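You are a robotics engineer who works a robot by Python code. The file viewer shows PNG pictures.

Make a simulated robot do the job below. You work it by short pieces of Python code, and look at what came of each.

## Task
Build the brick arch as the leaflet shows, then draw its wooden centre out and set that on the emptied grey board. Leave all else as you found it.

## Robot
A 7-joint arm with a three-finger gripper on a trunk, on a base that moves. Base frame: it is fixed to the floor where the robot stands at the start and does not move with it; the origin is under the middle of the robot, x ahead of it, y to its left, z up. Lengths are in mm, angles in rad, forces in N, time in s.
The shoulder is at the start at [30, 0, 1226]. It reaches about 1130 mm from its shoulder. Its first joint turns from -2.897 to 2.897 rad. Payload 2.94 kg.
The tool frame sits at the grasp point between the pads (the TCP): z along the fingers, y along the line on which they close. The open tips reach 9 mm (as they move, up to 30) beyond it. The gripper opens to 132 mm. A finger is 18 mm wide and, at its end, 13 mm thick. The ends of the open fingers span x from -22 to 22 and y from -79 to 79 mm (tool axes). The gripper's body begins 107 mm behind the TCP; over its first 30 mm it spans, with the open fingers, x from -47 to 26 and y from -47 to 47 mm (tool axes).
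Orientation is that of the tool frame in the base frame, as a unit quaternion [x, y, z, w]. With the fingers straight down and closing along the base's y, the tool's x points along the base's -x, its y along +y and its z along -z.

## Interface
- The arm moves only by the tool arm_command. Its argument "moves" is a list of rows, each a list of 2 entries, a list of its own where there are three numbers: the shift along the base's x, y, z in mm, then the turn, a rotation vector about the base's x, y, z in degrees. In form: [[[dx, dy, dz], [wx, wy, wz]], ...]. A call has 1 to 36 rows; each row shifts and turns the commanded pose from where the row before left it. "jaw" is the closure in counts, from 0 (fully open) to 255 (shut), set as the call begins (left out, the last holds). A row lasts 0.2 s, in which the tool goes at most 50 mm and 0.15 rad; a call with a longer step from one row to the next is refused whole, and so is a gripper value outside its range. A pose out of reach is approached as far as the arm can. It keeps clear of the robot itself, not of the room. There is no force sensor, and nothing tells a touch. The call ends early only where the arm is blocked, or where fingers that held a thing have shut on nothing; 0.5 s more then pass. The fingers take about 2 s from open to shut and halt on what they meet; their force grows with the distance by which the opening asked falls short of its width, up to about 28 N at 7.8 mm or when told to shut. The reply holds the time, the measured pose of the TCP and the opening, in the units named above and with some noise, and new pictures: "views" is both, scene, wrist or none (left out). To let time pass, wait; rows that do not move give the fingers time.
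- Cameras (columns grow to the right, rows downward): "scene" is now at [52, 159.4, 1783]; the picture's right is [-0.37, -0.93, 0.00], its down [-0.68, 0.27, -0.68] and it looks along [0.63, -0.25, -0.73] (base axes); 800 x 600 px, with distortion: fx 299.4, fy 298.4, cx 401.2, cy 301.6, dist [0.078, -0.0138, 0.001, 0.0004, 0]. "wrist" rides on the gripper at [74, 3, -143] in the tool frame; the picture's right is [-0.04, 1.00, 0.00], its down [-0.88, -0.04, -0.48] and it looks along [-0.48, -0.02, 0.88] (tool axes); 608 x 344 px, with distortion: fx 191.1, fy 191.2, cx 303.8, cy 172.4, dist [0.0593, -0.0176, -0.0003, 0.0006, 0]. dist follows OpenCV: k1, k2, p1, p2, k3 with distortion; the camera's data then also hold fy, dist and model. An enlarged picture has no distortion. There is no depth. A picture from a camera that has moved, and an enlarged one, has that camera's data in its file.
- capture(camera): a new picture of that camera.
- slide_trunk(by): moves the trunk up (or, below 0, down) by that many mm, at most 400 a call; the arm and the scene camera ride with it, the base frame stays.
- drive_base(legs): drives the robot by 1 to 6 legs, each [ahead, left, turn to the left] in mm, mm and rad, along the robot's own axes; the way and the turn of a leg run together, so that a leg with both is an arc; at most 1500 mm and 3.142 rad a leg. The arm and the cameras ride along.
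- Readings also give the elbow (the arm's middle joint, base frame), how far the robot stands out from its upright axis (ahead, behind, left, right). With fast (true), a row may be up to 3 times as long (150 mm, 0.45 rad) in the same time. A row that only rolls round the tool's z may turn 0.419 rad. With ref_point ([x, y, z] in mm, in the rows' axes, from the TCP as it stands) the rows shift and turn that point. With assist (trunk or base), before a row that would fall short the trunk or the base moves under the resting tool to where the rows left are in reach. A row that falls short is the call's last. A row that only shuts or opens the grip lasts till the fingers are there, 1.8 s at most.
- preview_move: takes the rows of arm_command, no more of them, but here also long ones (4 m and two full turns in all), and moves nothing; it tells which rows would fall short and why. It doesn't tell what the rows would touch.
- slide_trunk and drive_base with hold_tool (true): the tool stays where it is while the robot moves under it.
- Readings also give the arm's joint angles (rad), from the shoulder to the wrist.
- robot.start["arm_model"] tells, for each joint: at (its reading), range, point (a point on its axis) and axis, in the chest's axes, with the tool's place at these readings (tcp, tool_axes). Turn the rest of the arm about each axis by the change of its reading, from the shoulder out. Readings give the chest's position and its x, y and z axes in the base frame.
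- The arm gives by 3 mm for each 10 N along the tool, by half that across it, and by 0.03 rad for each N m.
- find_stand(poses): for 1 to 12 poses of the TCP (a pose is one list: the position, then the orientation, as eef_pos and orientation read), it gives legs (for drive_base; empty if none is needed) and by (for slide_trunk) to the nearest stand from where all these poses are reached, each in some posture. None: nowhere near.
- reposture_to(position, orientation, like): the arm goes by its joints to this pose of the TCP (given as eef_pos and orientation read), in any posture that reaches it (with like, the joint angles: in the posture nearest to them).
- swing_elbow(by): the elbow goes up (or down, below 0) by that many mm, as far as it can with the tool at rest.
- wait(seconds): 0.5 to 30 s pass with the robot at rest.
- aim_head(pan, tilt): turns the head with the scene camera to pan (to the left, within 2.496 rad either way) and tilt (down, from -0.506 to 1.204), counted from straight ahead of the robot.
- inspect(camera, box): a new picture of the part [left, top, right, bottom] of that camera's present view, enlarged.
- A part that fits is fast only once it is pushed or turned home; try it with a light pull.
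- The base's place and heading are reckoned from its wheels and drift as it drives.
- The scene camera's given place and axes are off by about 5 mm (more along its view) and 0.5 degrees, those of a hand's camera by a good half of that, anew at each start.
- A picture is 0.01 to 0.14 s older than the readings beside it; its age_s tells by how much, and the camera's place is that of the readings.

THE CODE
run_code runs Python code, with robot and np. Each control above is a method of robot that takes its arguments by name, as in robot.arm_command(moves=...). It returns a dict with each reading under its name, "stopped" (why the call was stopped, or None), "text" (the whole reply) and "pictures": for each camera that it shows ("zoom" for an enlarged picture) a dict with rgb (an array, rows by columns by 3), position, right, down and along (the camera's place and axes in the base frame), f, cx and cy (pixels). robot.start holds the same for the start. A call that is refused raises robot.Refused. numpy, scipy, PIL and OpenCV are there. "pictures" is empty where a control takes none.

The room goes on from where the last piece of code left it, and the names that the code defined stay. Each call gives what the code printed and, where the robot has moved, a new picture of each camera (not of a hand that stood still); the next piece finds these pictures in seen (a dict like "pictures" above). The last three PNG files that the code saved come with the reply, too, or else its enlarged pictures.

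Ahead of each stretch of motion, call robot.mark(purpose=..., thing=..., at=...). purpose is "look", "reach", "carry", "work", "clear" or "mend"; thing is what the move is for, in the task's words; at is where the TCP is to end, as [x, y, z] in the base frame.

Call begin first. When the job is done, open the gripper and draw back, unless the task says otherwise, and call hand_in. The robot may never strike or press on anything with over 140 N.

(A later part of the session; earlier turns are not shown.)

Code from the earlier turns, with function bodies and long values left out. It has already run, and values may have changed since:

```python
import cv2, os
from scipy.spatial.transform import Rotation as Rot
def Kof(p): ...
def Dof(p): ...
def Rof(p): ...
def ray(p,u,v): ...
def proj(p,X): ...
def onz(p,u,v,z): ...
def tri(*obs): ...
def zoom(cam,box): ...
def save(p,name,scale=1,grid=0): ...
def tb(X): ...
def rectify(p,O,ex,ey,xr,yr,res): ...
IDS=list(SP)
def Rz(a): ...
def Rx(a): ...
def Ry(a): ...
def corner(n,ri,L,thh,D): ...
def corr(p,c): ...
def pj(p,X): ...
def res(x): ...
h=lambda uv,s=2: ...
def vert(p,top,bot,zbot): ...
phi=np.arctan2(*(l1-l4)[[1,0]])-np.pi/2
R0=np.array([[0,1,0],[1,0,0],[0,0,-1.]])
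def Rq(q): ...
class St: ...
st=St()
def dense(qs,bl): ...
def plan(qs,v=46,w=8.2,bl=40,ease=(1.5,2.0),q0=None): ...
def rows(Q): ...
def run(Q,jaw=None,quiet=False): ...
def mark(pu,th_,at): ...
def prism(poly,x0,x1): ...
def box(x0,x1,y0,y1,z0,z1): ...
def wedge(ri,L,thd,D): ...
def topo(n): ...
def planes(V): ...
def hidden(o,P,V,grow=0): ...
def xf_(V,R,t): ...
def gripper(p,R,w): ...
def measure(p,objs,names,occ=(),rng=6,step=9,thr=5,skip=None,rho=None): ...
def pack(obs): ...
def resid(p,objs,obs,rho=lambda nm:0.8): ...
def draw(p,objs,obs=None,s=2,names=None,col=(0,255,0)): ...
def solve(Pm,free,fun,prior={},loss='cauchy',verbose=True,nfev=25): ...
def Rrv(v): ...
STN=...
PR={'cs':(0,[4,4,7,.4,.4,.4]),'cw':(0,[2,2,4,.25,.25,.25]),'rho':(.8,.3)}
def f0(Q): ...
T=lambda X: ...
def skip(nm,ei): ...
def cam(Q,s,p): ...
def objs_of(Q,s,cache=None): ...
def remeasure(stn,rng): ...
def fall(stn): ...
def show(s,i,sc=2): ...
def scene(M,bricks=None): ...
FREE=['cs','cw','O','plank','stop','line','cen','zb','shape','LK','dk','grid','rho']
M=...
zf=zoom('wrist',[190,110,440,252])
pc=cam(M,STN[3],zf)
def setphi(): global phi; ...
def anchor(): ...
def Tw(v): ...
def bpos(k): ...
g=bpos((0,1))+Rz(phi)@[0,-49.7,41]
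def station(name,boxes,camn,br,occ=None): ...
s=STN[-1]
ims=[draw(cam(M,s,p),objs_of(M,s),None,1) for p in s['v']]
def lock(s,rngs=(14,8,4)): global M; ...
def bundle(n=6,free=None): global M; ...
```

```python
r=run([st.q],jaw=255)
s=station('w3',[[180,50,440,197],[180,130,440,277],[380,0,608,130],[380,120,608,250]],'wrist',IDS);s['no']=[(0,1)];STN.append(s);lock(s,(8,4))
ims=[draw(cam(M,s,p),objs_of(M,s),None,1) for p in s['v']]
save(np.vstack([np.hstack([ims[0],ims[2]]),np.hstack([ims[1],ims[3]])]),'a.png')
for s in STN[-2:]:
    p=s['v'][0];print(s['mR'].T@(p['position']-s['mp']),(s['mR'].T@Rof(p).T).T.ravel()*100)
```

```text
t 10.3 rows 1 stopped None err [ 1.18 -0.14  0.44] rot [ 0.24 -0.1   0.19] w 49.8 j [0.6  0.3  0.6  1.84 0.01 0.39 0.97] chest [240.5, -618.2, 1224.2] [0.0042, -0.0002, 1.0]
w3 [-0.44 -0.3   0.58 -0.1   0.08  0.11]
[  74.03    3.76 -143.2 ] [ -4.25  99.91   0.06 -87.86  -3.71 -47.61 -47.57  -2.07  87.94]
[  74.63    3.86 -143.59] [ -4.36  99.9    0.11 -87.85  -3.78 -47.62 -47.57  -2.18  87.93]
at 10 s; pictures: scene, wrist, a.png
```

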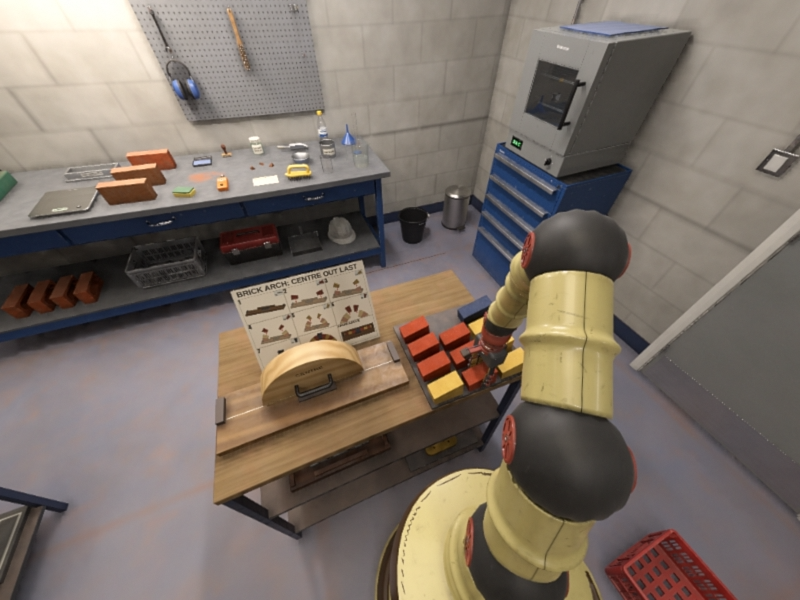

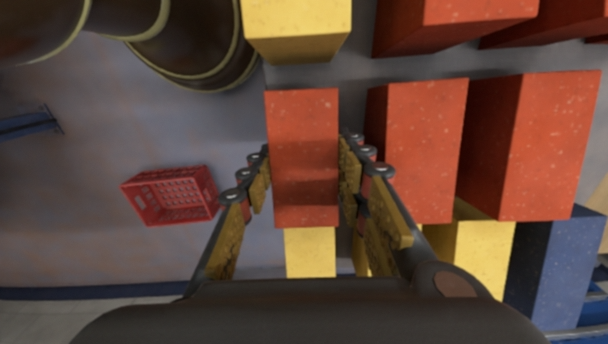

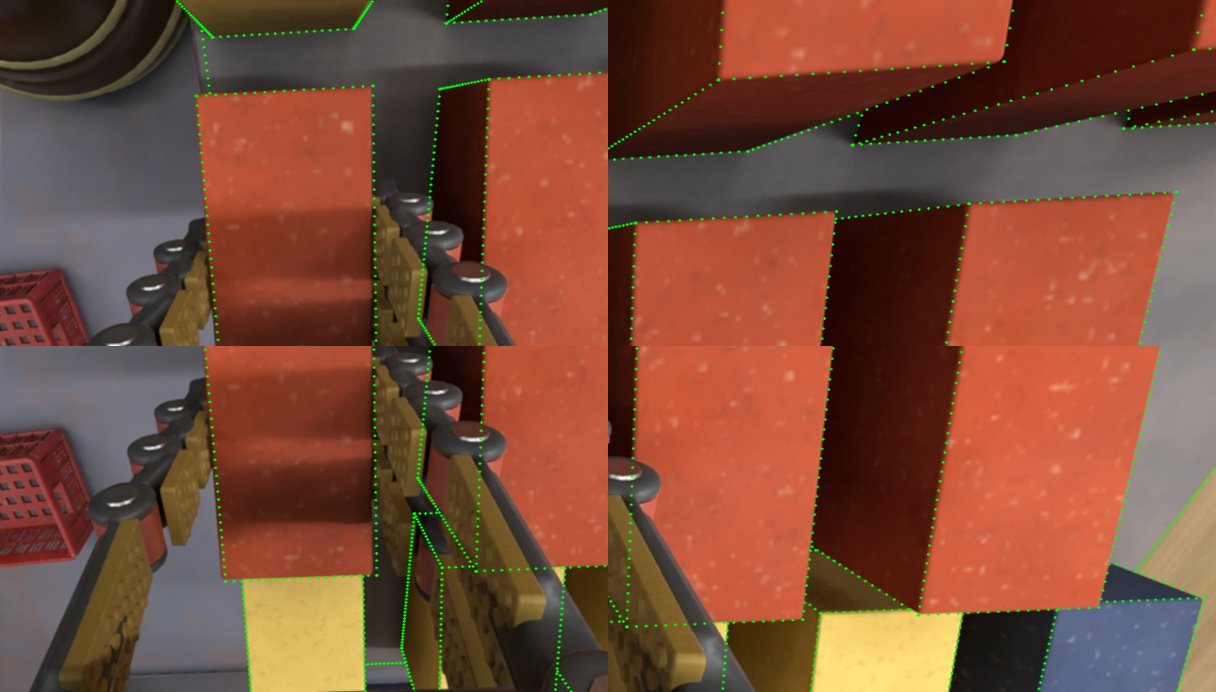

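```python
for s in STN[2:]:PR[s['k']]=(0,[.6,.6,.6,.08,.08,.08])
TH=180/11
def Rq(q): return Rz(phi+np.radians(q[3]))@Ry(np.radians(q[5]))@Rx(np.radians(q[4]))@R0
st.q=np.r_[st.q[:5],0.]
def qof(p,R):
    a,b,c=Rot.from_matrix(Rz(phi).T@R@R0.T).as_euler('ZYX',degrees=True)
    if a<-90:a+=360
    return np.r_[p,a,c,b]
def bshape(Q,key=False):
    w,L,t,D=Q['shape'];a=np.radians(t/2);z0=-L*np.cos(a)/2
    if key:L=Q['LK']
    z1=z0+L*np.cos(a);w1=w+2*L*np.sin(a)
    return prism([(-w/2,z0),(-w1/2,z1),(w1/2,z1),(w/2,z0)],-D/2,D/2)
def slot(Q,j):
    R=Rz(np.radians(Q['O'][3]))@Rx(np.radians(90-(j+.5)*TH));return Q['O'][:3]+R@[0,0,210.],R
def bpose(Q,j,v):
    p,R=slot(Q,j);v=np.array(v,float);return p+R@v[:3],R@Rrv(v[3:])
def bvec(j,p,R):
    p0,R0_=slot(M,j);Rr=R0_.T@R
    if Rr[0,0]<0:Rr=Rr@Rz(np.pi)
    return np.r_[R0_.T@(p-p0),np.degrees(Rot.from_matrix(Rr).as_rotvec())]
def objs_of(Q,s,cache=None):
    if cache is not None and 'all' in cache: al=cache['all']
    else:
        al=scene(Q)
        if cache is not None:cache['all']=al
    ob={k:v for k,v in al.items() if isinstance(k,str) or k in s['br']}
    for j,key in s.get('pl',{}).items():
        p,R=bpose(Q,j,Q[key]);ob[j]=xf_(bshape(Q,j==5),R,p)
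    return ob
def lying(k):
    R=Rz(phi)@Rx(np.radians(90-TH/2));V=bshape(M);return bpos(k)-R@((V[0]+V[4])/2),R
def sethold(k):
    p,R=lying(k);st.H=(st.R.T@(p-st.p),st.R.T@R);st.H[0][1]=0
def toolfor(j,v,dw=(0,0,0)):
    p,R=bpose(M,j,v)
    if j>5:R=R@Rz(np.pi)
    Rt=R@st.H[1].T;return qof(p+Rz(phi)@np.array(dw,float)-Rt@st.H[0],Rt)
def sh(q,d,**kw):
    q=np.array(q,float);q[:3]+=Rz(phi)@np.array(d,float)
    for k,i in (('psi',3),('tau',4),('z',2)):
        if k in kw:q[i]=kw[k]
    return q
bundle(4);setphi();anchor();sethold((0,1));print(st.H)
LEFT=[k for k in IDS if k!=(0,1)];PL={}
qh=toolfor(0,np.zeros(6),(0,1,27));print(qh)
up=sh(st.q,(0,0,108));ov=sh(qh,(0,0,0),z=up[2])
Q=plan([up,ov,qh],bl=[30,45],v=40,ease=(2.5,3.5));print(np.array([T(q[:3]) for q in Q]))
mark('carry','red brick',toolfor(0,np.zeros(6)));r=run(Q)
```

```text
n 5665 med 0.2 out 0.01
cs [-4.76 -5.45  2.86  0.15  0.39  0.67] [1.45 1.95 3.01 0.06 0.08 0.09]
cw [ 0.51  4.64  5.49 -0.16 -0.3   0.59] [0.9  1.38 2.48 0.04 0.06 0.08]
O [ 801.97 -267.14  875.23   10.04] [1.3  1.81 2.9  0.08]
plank [-118.55   60.79  287.18   23.68] [0.28 0.27 0.88 3.  ]
stop [-38.55  41.28 264.02 285.61  17.98] [0.09 0.27 0.81 0.88 0.15]
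line [160.61 260.     1.14] [3.   3.   0.03]
cen [-33.94  35.52 158.5   -0.26   0.95  -0.03] [0.13 0.24 0.49 0.08 0.2  0.03]
zb 864.1103762416045 [2.9]
shape [ 45.3  100.73  16.39  49.69] [0.15 0.31 0.02 0.15]
LK 125.93526999421026 [0.43]
dk [ 0.15 -0.11] [0.06 0.09]
grid [-194.02   82.02 -333.43 -121.95] [0.52 0.25 1.02 0.37]
rho 0.3398886135832858 [0.06]
s0 [-0.62  0.07 -0.22 -0.    0.01  0.02] [0.65 0.65 0.46 0.06 0.06 0.06]
w0 [-0.18  0.53  0.44  0.03 -0.09 -0.04] [1.32 1.17 0.64 0.05 0.04 0.04]
s1 [-0.   -0.21  0.17  0.   -0.    0.01] [0.56 0.56 0.46 0.06 0.06 0.06]
w1 [ 0.76  0.08  0.41  0.03  0.02 -0.04] [0.35 0.35 0.34 0.04 0.04 0.04]
w2 [-0.37  0.3  -0.85 -0.   -0.04  0.04] [0.35 0.35 0.38 0.04 0.04 0.04]
w3 [-0.24 -0.18  0.39 -0.07  0.06  0.09] [0.35 0.35 0.38 0.05 0.04 0.04]
(array([ 2.14,  0.  , 13.98]), array([[ 0.  ,  0.14, -0.99],
       [ 1.  , -0.  ,  0.  ],
       [ 0.  , -0.99, -0.14]]))
[ 838.39 -472.94  946.1    -0.     -0.      0.  ]
[[-195.24 -503.64   41.2 ]
 [-195.24 -503.64   64.78]
 [-195.24 -503.64  103.08]
 [-188.13 -492.92  136.79]
 [-167.27 -461.44  140.37]
 [-146.11 -429.51  140.37]
 [-124.95 -397.58  140.37]
 [-103.79 -365.65  140.37]
 [ -82.64 -333.71  140.37]
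 [ -61.48 -301.78  140.37]
 [ -40.32 -269.85  140.37]
 [ -19.17 -237.94  139.85]
 [  -1.73 -211.61  121.5 ]
 [  -0.   -209.     94.27]
 [  -0.   -209.     77.25]
 [  -0.   -209.     70.86]]
t 14.6 rows 16 stopped None err [ 1.03 -0.55 -0.2 ] rot [-0.07  0.09  0.19] w 49.8 j [-0.04  0.46  0.48  1.56  0.    0.64  1.63] chest [241.7, -616.0, 1224.1] [0.0056, 0.0023, 1.0]
at 15 s; pictures: scene, wrist
```

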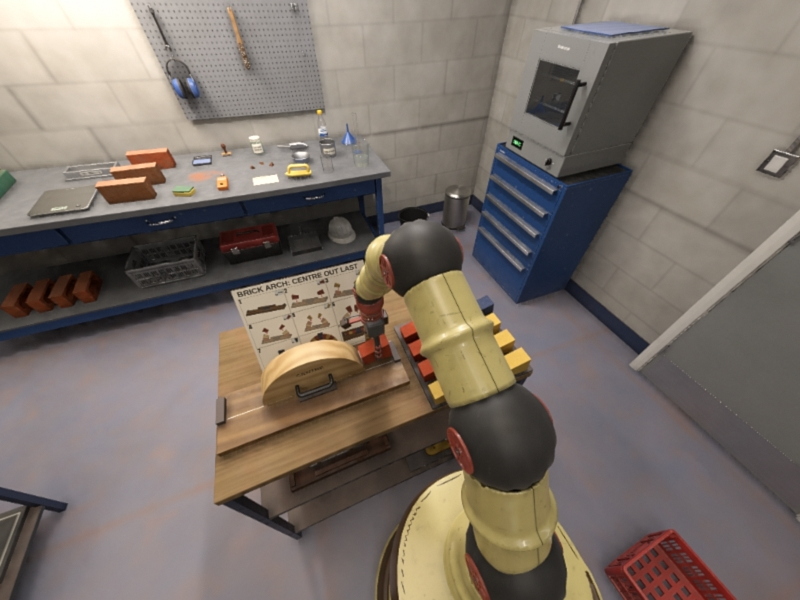

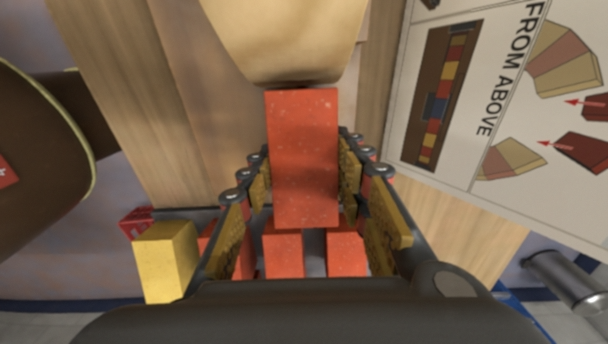

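```python
cnt=[3]
def sbox(X,w=133):
    u,v=pj(corr(seen['scene'],M['cs']),X)[0];return [u-w/2,v-w*.375,u+w/2,v+w*.375]
def armocc(r):
    am=robot.start['arm_model'];C=np.array(r['chest axes']).T;c=np.array(r['chest position']);R=np.eye(3);t=np.zeros(3);P=[]
    for a,p,q0,q in zip(am['axis'],am['point'],am['at'],r['joint angles']):
        P.append(c+C@(R@np.array(p)+t));Rj=Rot.from_rotvec(np.array(a)*(q-q0)).as_matrix();t=t+R@(np.array(p)-Rj@np.array(p));R=R@Rj
    out=[]
    for a,b,rad in((1,2,105),(2,3,92),(3,5,62)):
        d=P[b]-P[a];L=np.linalg.norm(d);d/=L;y=np.cross([0,0,1.],d);y/=np.linalg.norm(y);aa=np.arange(8)*np.pi/4
        out.append(xf_(prism(np.c_[np.cos(aa),np.sin(aa)]*rad,-rad*.85,L+rad*.85),np.c_[d,y,np.cross(d,y)],P[a]))
    return out
WB=[[180,0,440,147],[180,130,440,277],[0,0,300,170],[0,110,300,280],[308,0,608,170]]
def look(j,held=True,refit=(),rngs=(12,7,4),wrist=True,extra=(),disp=True):
    global M
    cnt[0]+=1;n=cnt[0];pl=dict(PL);fr=[]
    if held:
        key='h%d'%n;M[key]=bvec(j,st.mp+st.mR@st.H[0],st.mR@st.H[1]);pl[j]=key;fr.append(key)
    for i in refit:
        key='b%d_%d'%(i,n);M[key]=M[PL[i]].copy();pl[i]=PL[i]=key;fr.append(key)
    oc=armocc(st.r)
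    ss=[station('s%d'%n,[sbox(slot(M,j)[0]),sbox(Tw([0,0,100]),230)]+list(extra),'scene',LEFT,oc)]
    if wrist:ss.append(station('w%d'%n,WB,'wrist',LEFT))
    for s in ss:s['pl']=pl
    pr={s['k']:(0,[2,2,2,.25,.25,.25]) for s in ss}
    for k in fr:pr[k]=(M[k].copy(),[3,3,3,1,1,1]);PR[k]=(M[k].copy(),[5,5,5,2,2,2])
    for rng in rngs:
        remeasure(ss,rng);f=fall(ss);M,S=solve(M,[s['k'] for s in ss]+fr,lambda Q:f(Q)/(rng/4),pr,verbose=rng==rngs[-1],nfev=6)
    for k in [s['k'] for s in ss]+fr:print(k,M[k],S[k], ('was',pr[k][0]) if k in fr else '')
    if held:
        p,R=bpose(M,j,M[pl[j]]);st.held=(p,R if j<=5 else R@Rz(np.pi));print('held offset (table axes)',Rz(phi).T@(p-slot(M,j)[0]))
    st.ss=ss;st.fr=fr
    if disp:
        save(show(ss[0],0,1.6),'a.png')
        if wrist:save(np.vstack([np.hstack([show(ss[1],2,1),show(ss[1],0,1)]),np.hstack([show(ss[1],3,1),show(ss[1],1,1)])]),'b.png')
    return ss
ss=look(0)
```

```text
n 444 med 0.2 out 0.03
s4 [-0.73  0.42 -0.09  0.03  0.03  0.  ] [1.08 0.75 0.62 0.05 0.06 0.02] 
w4 [ 1.59  2.01  0.22 -0.11  0.19  0.17] [0.26 0.25 0.39 0.12 0.1  0.17] 
h4 [ 3.9  25.87  4.91 -0.7  -0.77 -0.28] [0.26 0.4  0.15 0.33 0.16 0.23] ('was', array([ 1.  , 26.59,  3.38, -0.07,  0.2 , -0.06]))
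held offset (table axes) [ 3.9  -1.18 26.31]
at 15 s; pictures: a.png, b.png
```

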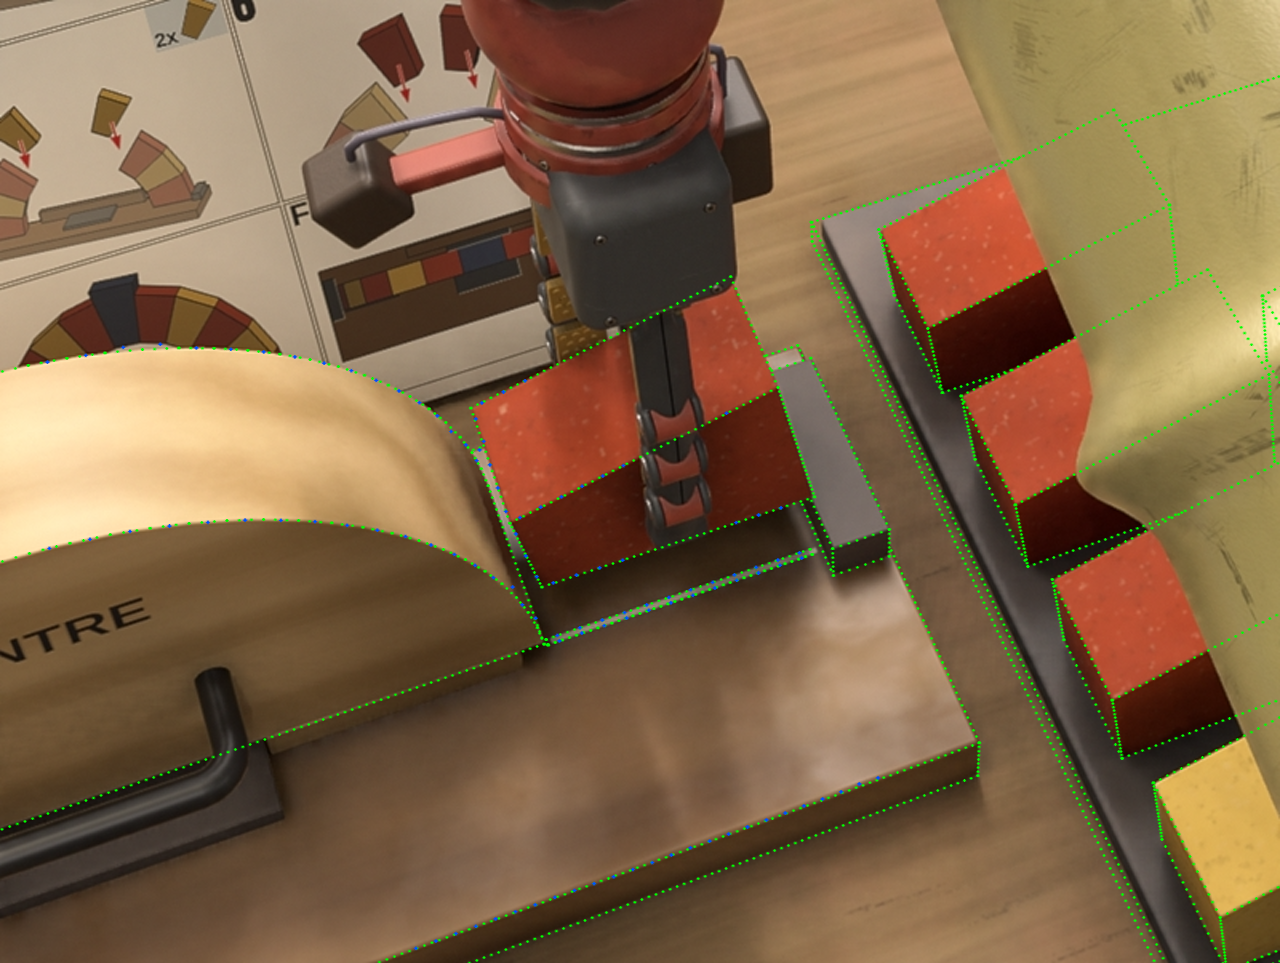

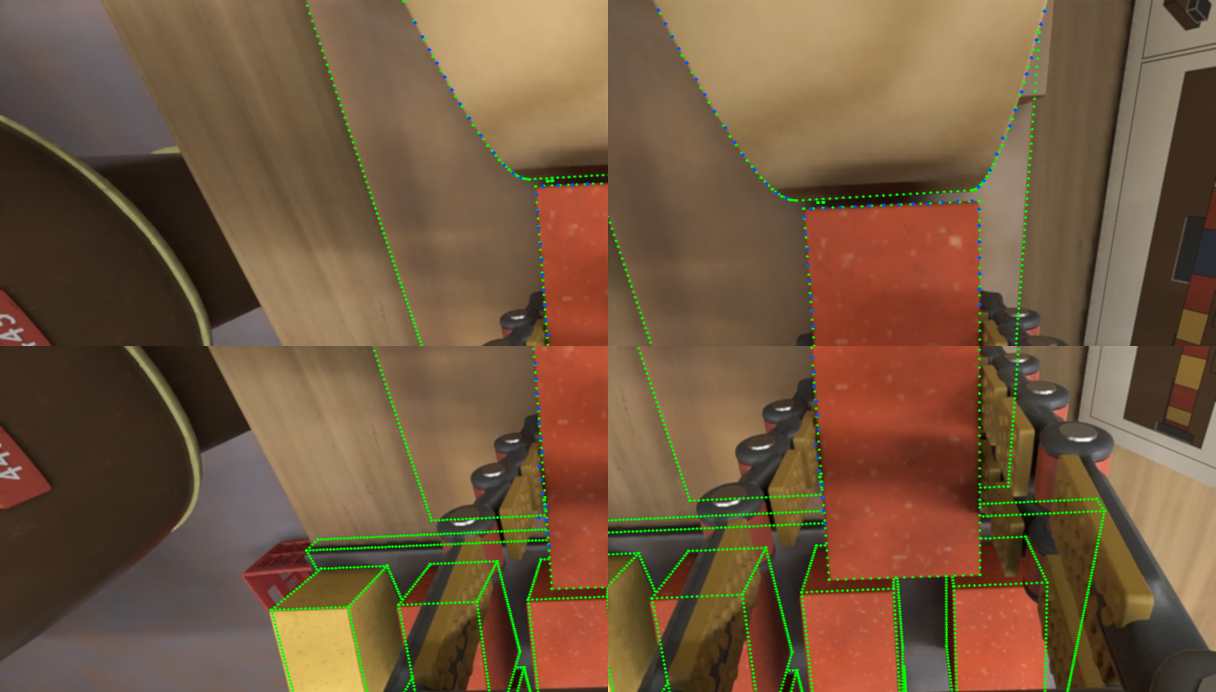

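```python
def gripper(p,R,w):
    h=w/2;tip=30 if w<100 else 10
    B=[box(-11,11,-h-22,-h+.3,-60,tip+1),box(-24,24,h-.3,h+22,-60,tip+1),box(-11,11,-max(h+22,45),-24,-110,-45),box(-25,25,24,max(h+22,45),-110,-45),box(-49,27,-49,49,-180,-106),box(-40,40,-40,40,-320,-175),box(30,80,-8,14,-190,-160),box(58,97,-14,20,-182,-146),box(-72,-47,-22,22,-175,-115)]
    return [xf_(b,R,p) for b in B]
def armocc(r):
    am=robot.start['arm_model'];C=np.array(r['chest axes']).T;c=np.array(r['chest position']);R=np.eye(3);t=np.zeros(3);P=[]
    for a,p,q0,q in zip(am['axis'],am['point'],am['at'],r['joint angles']):
        P.append(c+C@(R@np.array(p)+t));Rj=Rot.from_rotvec(np.array(a)*(q-q0)).as_matrix();t=t+R@(np.array(p)-Rj@np.array(p));R=R@Rj
    out=[]
    for a,b,rad in((1,2,85),(2,3,76),(3,5,52)):
        d=P[b]-P[a];L=np.linalg.norm(d);d/=L;y=np.cross([0,0,1.],d);y/=np.linalg.norm(y);aa=np.arange(8)*np.pi/4
        out.append(xf_(prism(np.c_[np.cos(aa),np.sin(aa)]*rad,-rad*.8,L+rad*.8),np.c_[d,y,np.cross(d,y)],P[a]))
    return out
gg=gripper(st.mp,st.mR,49.8);ss[0]['occ']=gg+armocc(st.r);ss[1]['occ']=gg
for s,w_ in ((STN[4],63),(STN[5],49.8)):s['occ']=gripper(s['mp'],s['mR'],w_)
STN+=ss
remeasure(ss,7);f=fall(ss);M,S=solve(M,['s4','w4','h4'],lambda Q:f(Q)/2,{'s4':(0,[2,2,2,.25,.25,.25])},nfev=6)
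for s in ss:PR[s['k']]=(0,[.6,.6,.6,.08,.08,.08])
remeasure(STN[4:],4);bundle(5,FREE+['h4'])
save(show(ss[0],0,1.6),'a.png');save(np.vstack([np.hstack([show(ss[1],2,1),show(ss[1],0,1)]),np.hstack([show(ss[1],3,1),show(ss[1],1,1)])]),'b.png')
p,R=bpose(M,0,M['h4']);print(Rz(phi).T@(p-slot(M,0)[0]),'in hand',st.mR.T@(p-st.mp),np.degrees(Rot.from_matrix(st.mR.T@R@st.H[1].T).as_rotvec()))
```

```text
n 574 med 0.14 out 0.01
n 6362 med 0.21 out 0.01
cs [-4.02 -6.19  1.31  0.15  0.25  0.48] [1.19 1.91 2.52 0.05 0.07 0.07]
cw [ 2.33  5.12  5.56 -0.11 -0.15  0.36] [0.86 1.36 2.46 0.04 0.05 0.07]
O [ 801.77 -265.47  874.82   10.3 ] [1.07 1.2  2.71 0.06]
plank [-118.75   60.99  287.75   23.68] [0.16 0.16 0.49 3.  ]
stop [-38.58  41.45 264.61 286.24  18.01] [0.09 0.2  0.45 0.48 0.14]
line [160.59 260.     1.16] [3.   3.   0.03]
cen [-33.84  35.79 158.84  -0.17   0.85  -0.  ] [0.11 0.16 0.27 0.07 0.2  0.03]
zb 863.9395401935511 [2.71]
shape [ 45.38 100.91  16.38  49.75] [0.1  0.17 0.02 0.09]
LK 126.1702672214008 [0.29]
dk [ 0.14 -0.11] [0.06 0.09]
grid [-194.48   82.19 -334.14 -122.19] [0.29 0.14 0.56 0.2 ]
rho 0.28487873919391776 [0.06]
h4 [ 4.36 25.27  5.33 -0.47 -0.56 -0.34] [0.15 0.21 0.38 0.16 0.07 0.18]
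s0 [-0.15 -0.15 -0.07 -0.01 -0.02  0.02] [0.59 0.56 0.39 0.05 0.05 0.05]
w0 [-1.94  1.62  0.44 -0.03 -0.13 -0.05] [1.32 1.03 0.55 0.05 0.04 0.04]
s1 [ 0.3  -0.39  0.27 -0.   -0.03 -0.  ] [0.5  0.49 0.39 0.05 0.05 0.05]
w1 [ 0.56 -0.12  0.09 -0.01  0.   -0.05] [0.32 0.33 0.3  0.04 0.04 0.04]
w2 [-0.49  0.   -1.06 -0.04 -0.07  0.02] [0.32 0.31 0.33 0.04 0.04 0.04]
w3 [-0.41 -0.48  0.2  -0.1   0.04  0.08] [0.32 0.31 0.33 0.04 0.04 0.04]
s4 [-0.31  0.2  -0.22  0.02  0.    0.  ] [0.53 0.5  0.42 0.05 0.05 0.05]
w4 [1.07 0.73 0.53 0.16 0.11 0.01] [0.47 0.48 0.35 0.05 0.05 0.05]
[ 4.36 -1.66 25.77] in hand [ 1.71  4.43 15.41] [ 0.17 -0.4   0.53]
at 15 s; pictures: a.png, b.png
```

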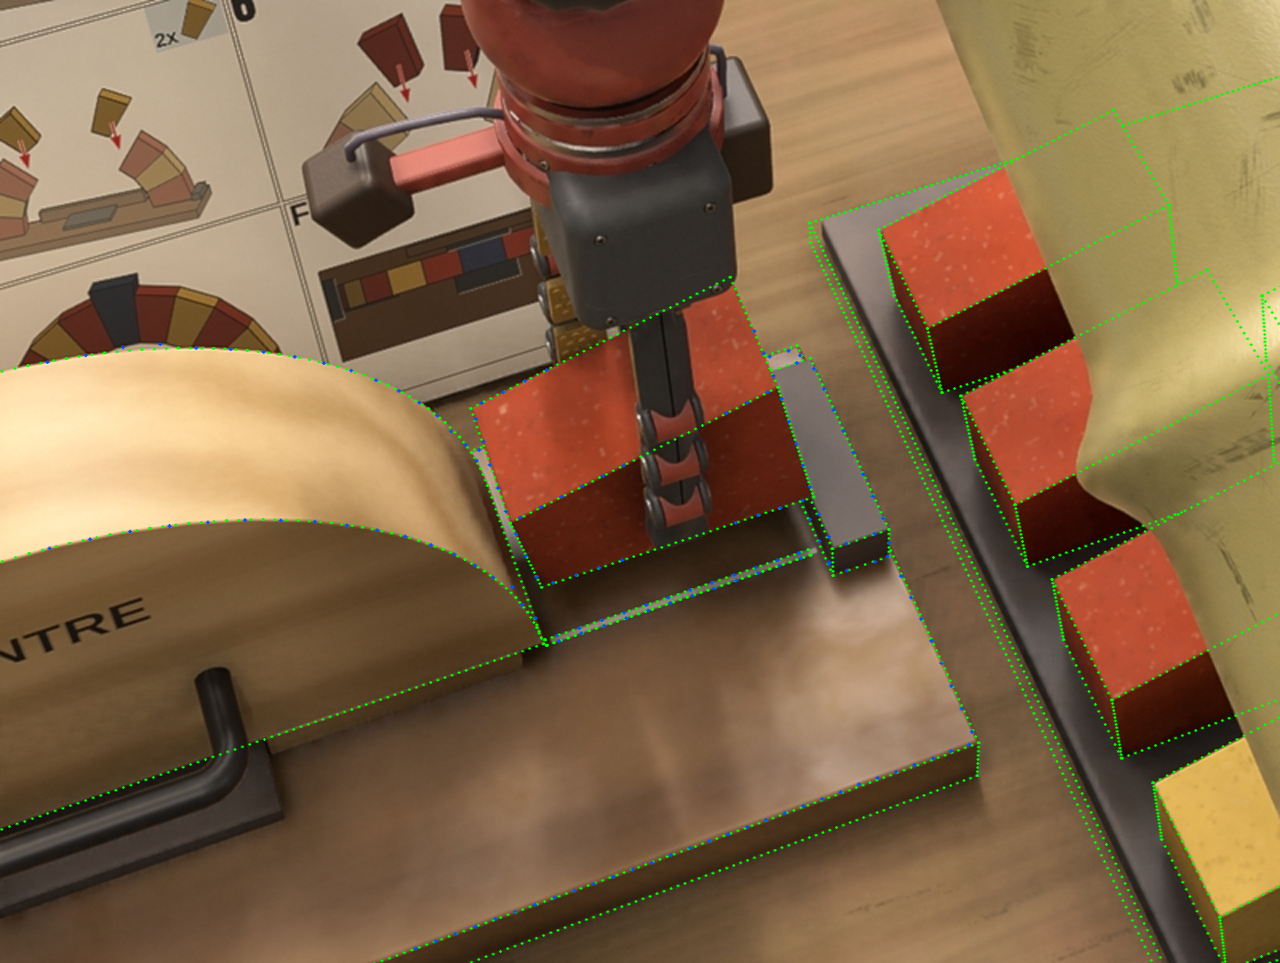

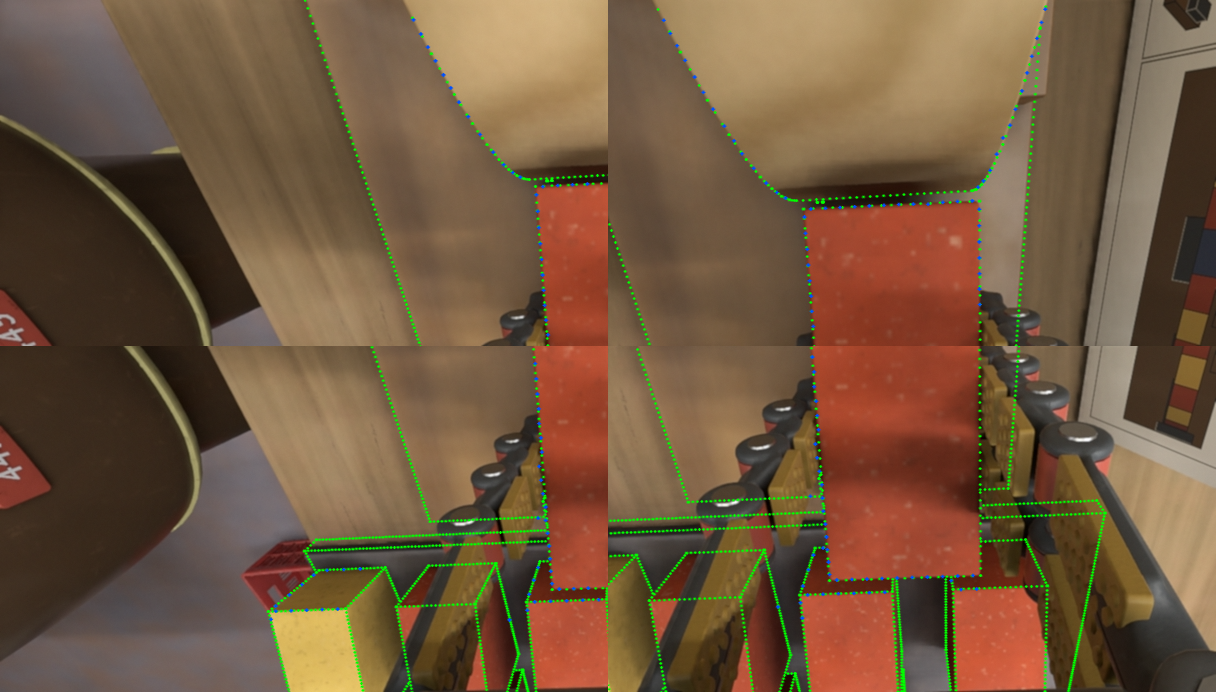

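```python
za=[zoom('wrist',b) for b in ([410,5,510,62],[390,70,490,127],[380,125,480,182],[340,10,608,180])]
save(np.vstack([np.hstack([za[0]['rgb'],za[1]['rgb']]),np.hstack([za[2]['rgb'],za[3]['rgb']])]),'a.png',1.3)
zb_=zoom('wrist',[255,62,355,119]);save(zb_,'b.png',2)
```

```text
at 15 s; pictures: a.png, b.png
```

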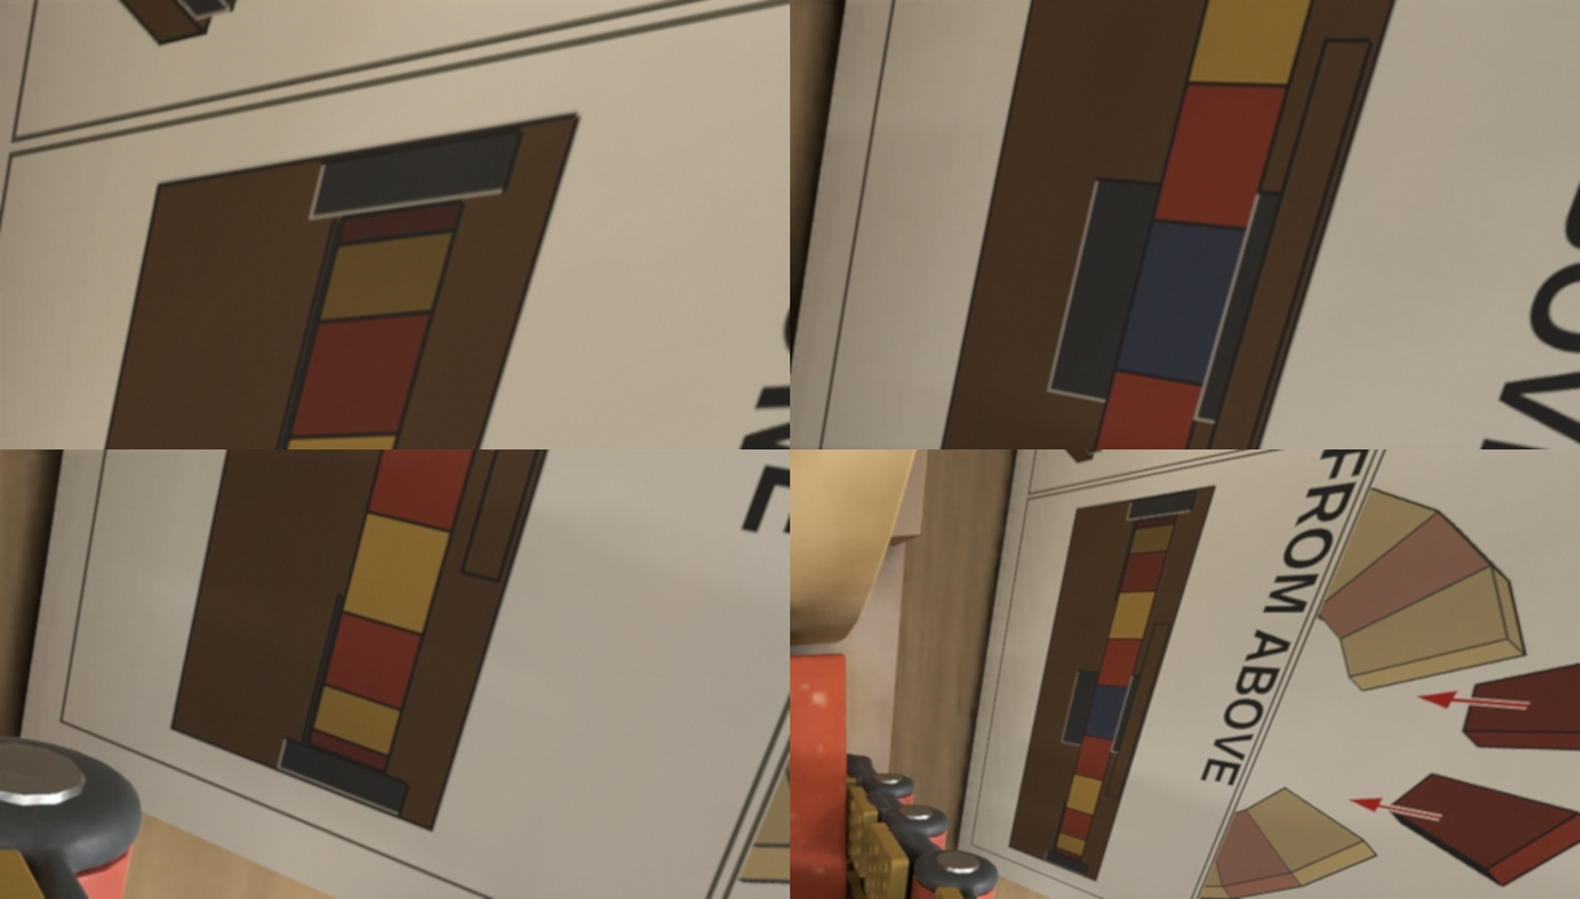

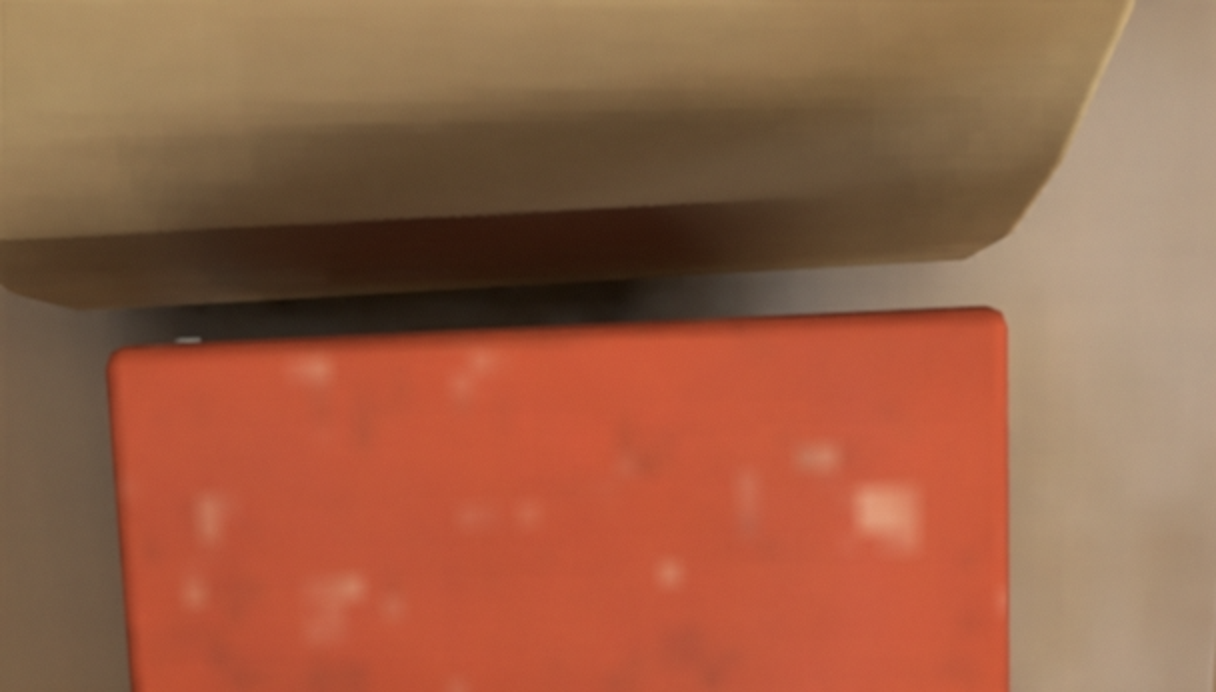

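```python
def resid(p,objs,obs,rho=lambda nm:0.8):
    out=[];o=np.array(p['position'])
    for nm,a in obs.items():
        V=objs[nm];E=topo(len(V)//2)[1][a[:,0].astype(int)];P=V[E[:,0]]+a[:,1:2]*(V[E[:,1]]-V[E[:,0]]);rh=rho(nm);wt=a[:,6]
        if rh:
            N,d=planes(V);n1=N[E[:,2]];n2=N[E[:,3]];b=n1+n2;vd=o-P
            sil=((n1*vd).sum(1)>0)!=((n2*vd).sum(1)>0)
            m=np.cross(V[E[:,1]]-V[E[:,0]],vd);m*=np.sign((m*b).sum(1))[:,None];m=np.where(sil[:,None],m,b);m/=np.linalg.norm(m,axis=1)[:,None]
            if not isinstance(nm,str):rh=np.where(sil,1.2,rh)[:,None];wt=wt*np.where(sil,1,.6)
            P=P-rh*b/(1+(n1*n2).sum(1))[:,None]+rh*m
        out.append(((pj(p,P)-a[:,2:4])*a[:,4:6]).sum(1)*wt)
    return np.concatenate(out) if out else np.zeros(0)
for s in STN[2:]:
    if s['c']=='cw':PR[s['k']]=(0,[1,1,1,.15,.15,.15])
bundle(5,FREE+['h4']);setphi()
st.held=bpose(M,0,M['h4'])
def rehold():
    p,R=st.held;st.H=(st.R.T@(p-st.p),st.R.T@R)
rehold()
X0=1.1
qa=toolfor(0,[X0,0,0,0,0,0],(0,1.0,18));qb=toolfor(0,[X0,0,0,0,0,0],(0,.6,-.4))
print(st.q,qa,qb)
```

```text
n 6362 med 0.18 out 0.01
cs [-4.33 -5.44 -0.51  0.18  0.16  0.37] [1.34 1.94 2.79 0.05 0.08 0.08]
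cw [ 2.19  4.25  5.46 -0.09 -0.1   0.22] [0.91 1.38 2.48 0.06 0.07 0.09]
O [ 800.78 -263.59  874.11   10.44] [1.18 1.46 2.81 0.08]
plank [-118.92   61.15  288.25   23.68] [0.22 0.21 0.68 3.  ]
stop [-38.61  41.56 265.06 286.72  18.05] [0.09 0.23 0.62 0.68 0.14]
line [160.59 259.99   1.17] [3.   3.   0.03]
cen [-33.93  35.85 159.11  -0.16   0.91  -0.02] [0.12 0.19 0.38 0.07 0.2  0.03]
zb 862.7670742047935 [2.81]
shape [ 46.21 101.3   16.38  50.14] [0.12 0.24 0.02 0.12]
LK 126.76662500740447 [0.35]
dk [0.04 0.03] [0.07 0.11]
grid [-194.75   82.33 -334.68 -122.53] [0.41 0.19 0.79 0.29]
rho -0.11667110043853623 [0.07]
h4 [ 4.39 25.36  5.83 -0.62 -0.52 -0.38] [0.16 0.24 0.52 0.18 0.08 0.21]
s0 [-0.26 -0.12 -0.05 -0.01 -0.    0.02] [0.6  0.57 0.39 0.05 0.05 0.05]
w0 [-0.96  2.47  0.37 -0.05 -0.12 -0.03] [1.33 1.11 0.6  0.06 0.06 0.06]
s1 [ 0.18 -0.33  0.29 -0.01 -0.01  0.  ] [0.5  0.49 0.39 0.05 0.05 0.05]
w1 [ 0.71  0.23  0.14  0.03  0.03 -0.02] [0.51 0.52 0.46 0.06 0.06 0.06]
w2 [-0.25  0.13 -0.92 -0.03 -0.05  0.03] [0.51 0.49 0.53 0.06 0.06 0.06]
w3 [-0.21 -0.39  0.39 -0.09  0.08  0.11] [0.51 0.49 0.54 0.06 0.06 0.06]
s4 [-0.24  0.22 -0.26  0.02  0.02  0.  ] [0.53 0.5  0.42 0.05 0.05 0.05]
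w4 [ 0.72 -0.01 -0.02  0.17  0.17  0.03] [0.7  0.74 0.5  0.08 0.08 0.07]
[ 838.39 -472.94  946.1    -0.4    -0.      0.  ] [ 834.57 -470.66  938.11    0.16    0.62   -0.3 ] [ 834.64 -471.06  919.71    0.16    0.62   -0.3 ]
at 15 s; pictures: none, as the robot has not moved
```

```python
PR['shape']=(np.array([46.0,101.03,TH,50.]),[.1,.02,.005,.02]);bundle(4,FREE+['h4']);setphi()
st.held=bpose(M,0,M['h4']);rehold()
qa=toolfor(0,[X0,0,0,0,0,0],(0,1.0,19));qb=toolfor(0,[X0,0,0,0,0,0],(0,.3,-.3))
r=run(np.vstack([qa,plan([qb],v=8,ease=(0,2),q0=qa)]))
ss=look(0,rngs=(8,4))
```

```text
n 6362 med 0.18 out 0.01
cs [-3.2  -5.16  1.34  0.18  0.12  0.33] [1.24 1.93 2.22 0.05 0.08 0.08]
cw [ 2.    4.55  5.41 -0.08 -0.07  0.17] [0.89 1.36 2.48 0.06 0.07 0.09]
O [ 800.06 -264.76  875.05   10.5 ] [1.15 0.94 2.71 0.08]
plank [-118.68   60.92  287.48   23.68] [0.05 0.07 0.13 3.  ]
stop [-38.58  41.39 264.34 285.95  18.  ] [0.08 0.17 0.11 0.13 0.14]
line [160.59 259.99   1.16] [3.   3.   0.03]
cen [-33.91  35.69 158.68  -0.17   0.89  -0.02] [0.12 0.13 0.09 0.07 0.2  0.03]
zb 863.757629727117 [2.7]
shape [ 46.08 101.03  16.36  50.01] [0.05 0.02 0.   0.01]
LK 126.42780772165081 [0.19]
dk [0.03 0.04] [0.07 0.11]
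grid [-194.3    82.11 -333.77 -122.19] [0.12 0.02 0.13 0.03]
rho -0.10823448940741008 [0.07]
h4 [ 4.3  25.3   5.26 -0.63 -0.52 -0.4 ] [0.14 0.23 0.15 0.18 0.08 0.21]
s0 [-0.24 -0.1  -0.04 -0.01 -0.    0.02] [0.6  0.57 0.39 0.05 0.05 0.05]
w0 [-0.97  2.04  0.67 -0.05 -0.12 -0.03] [1.33 1.03 0.55 0.06 0.06 0.06]
s1 [ 0.2  -0.32  0.3  -0.01 -0.01  0.  ] [0.5  0.49 0.39 0.05 0.05 0.05]
w1 [ 0.9   0.1   0.08  0.03  0.04 -0.03] [0.5  0.49 0.46 0.06 0.06 0.06]
w2 [-0.07  0.11 -1.23 -0.02 -0.04  0.03] [0.5  0.49 0.45 0.06 0.06 0.06]
w3 [-0.02 -0.42  0.09 -0.08  0.09  0.11] [0.51 0.49 0.46 0.06 0.06 0.06]
s4 [-0.23  0.22 -0.26  0.02  0.02  0.  ] [0.53 0.5  0.42 0.05 0.05 0.05]
w4 [0.11 0.44 0.03 0.16 0.17 0.02] [0.61 0.54 0.48 0.08 0.08 0.07]
t 16.1 rows 5 stopped None err [-0.02 -0.23  0.74] rot [-0.06  0.34  0.02] w 49.8 j [-0.04  0.49  0.5   1.56  0.02  0.59  1.61] chest [241.6, -616.1, 1224.1] [0.0056, 0.0021, 1.0]
n 550 med 0.29 out 0.05
s5 [-1.12  0.5  -0.51  0.04  0.06 -0.01] [0.99 0.72 0.45 0.04 0.05 0.02] 
w5 [1.19 0.65 0.13 0.2  0.09 0.02] [0.18 0.12 0.23 0.07 0.07 0.06] 
h5 [-0.07  0.79  0.74 -0.03 -0.32 -1.69] [0.12 0.21 0.11 0.22 0.09 0.25] ('was', array([ 0.99,  0.42, -0.  , -0.06,  0.07, -0.34]))
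held offset (table axes) [-0.07 -0.62  0.89]
at 16 s; pictures: scene, wrist, a.png, b.png
```

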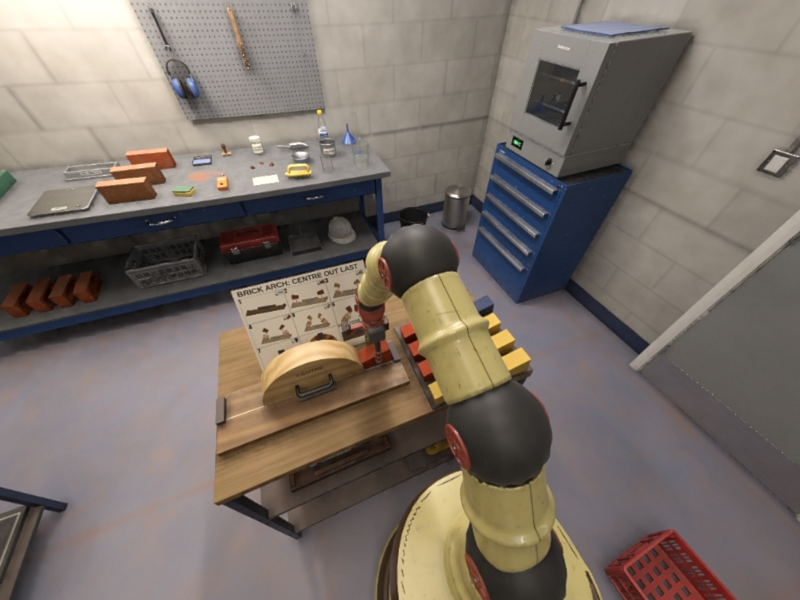

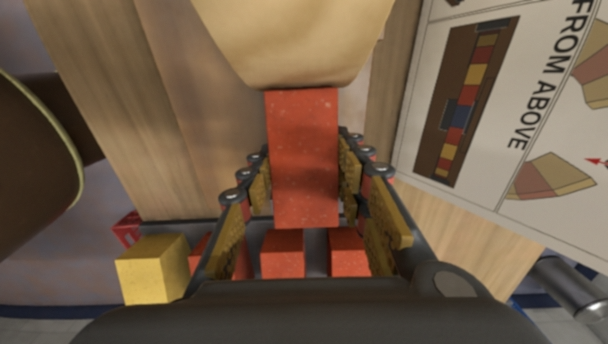

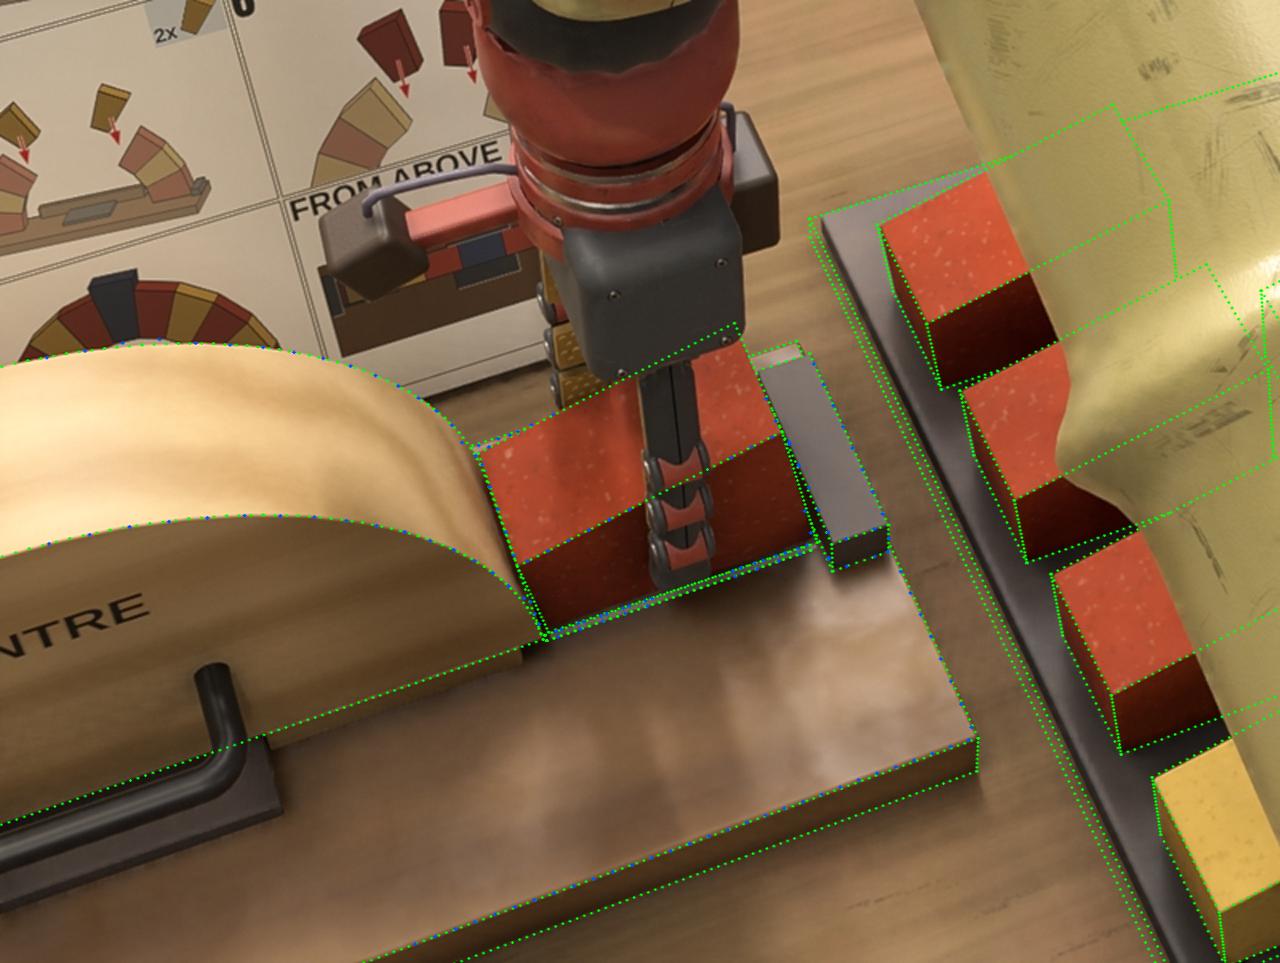

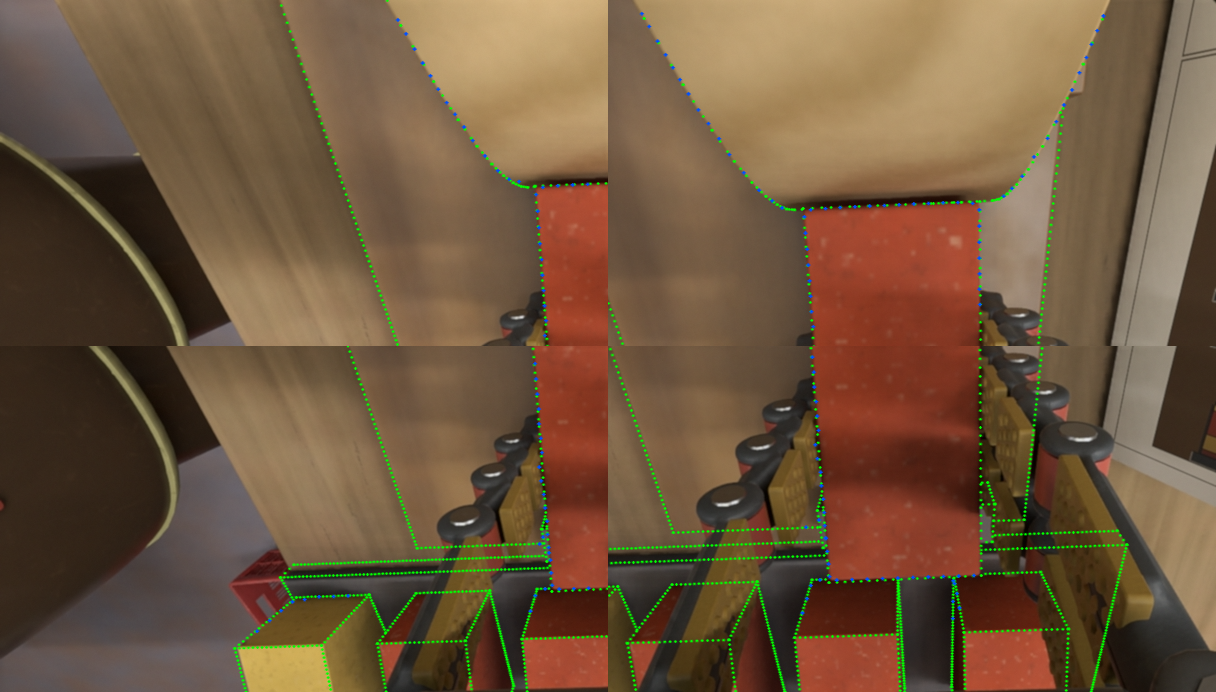

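```python
for s in (STN[4],STN[5]):print(s['mR'].T@(lying((0,1))[0]-s['mp']), T(s['mp']))
mark('clear','red brick',st.p);r=run([st.q],jaw=128)
PL[0]='b0';M['b0']=np.array([.5,.6,.7,0,0,0.])
ss=look(0,held=False,refit=[0],rngs=(6,3))
zz=zoom('scene',sbox(slot(M,0)[0],70));save(zz,'c.png',1.5)
```

```text
[ 1.8   3.69 13.24] [-198.04 -503.99   31.85]
[ 2.52  3.53 13.94] [-197.87 -504.73   32.55]
t 17.0 rows 1 stopped None err [-0.02 -0.23  0.34] rot [-0.09  0.02 -0.06] w 65.7 j [-0.04  0.49  0.5   1.56  0.02  0.58  1.61] chest [242.9, -615.4, 1224.9] [0.005, 0.0021, 1.0]
n 543 med 0.45 out 0.06
s6 [-1.53  0.72 -0.82  0.06  0.09 -0.01] [0.83 0.61 0.37 0.04 0.04 0.02] 
w6 [ 0.08 -1.81  2.24 -0.74  0.4  -0.18] [0.19 0.16 0.18 0.06 0.07 0.06] 
b0_6 [-0.47  1.76 -0.23  0.34 -0.61 -1.43] [0.1  0.17 0.1  0.2  0.08 0.23] ('was', array([0.5, 0.6, 0.7, 0. , 0. , 0. ]))
at 17 s; pictures: scene, wrist, a.png, b.png, c.png
```

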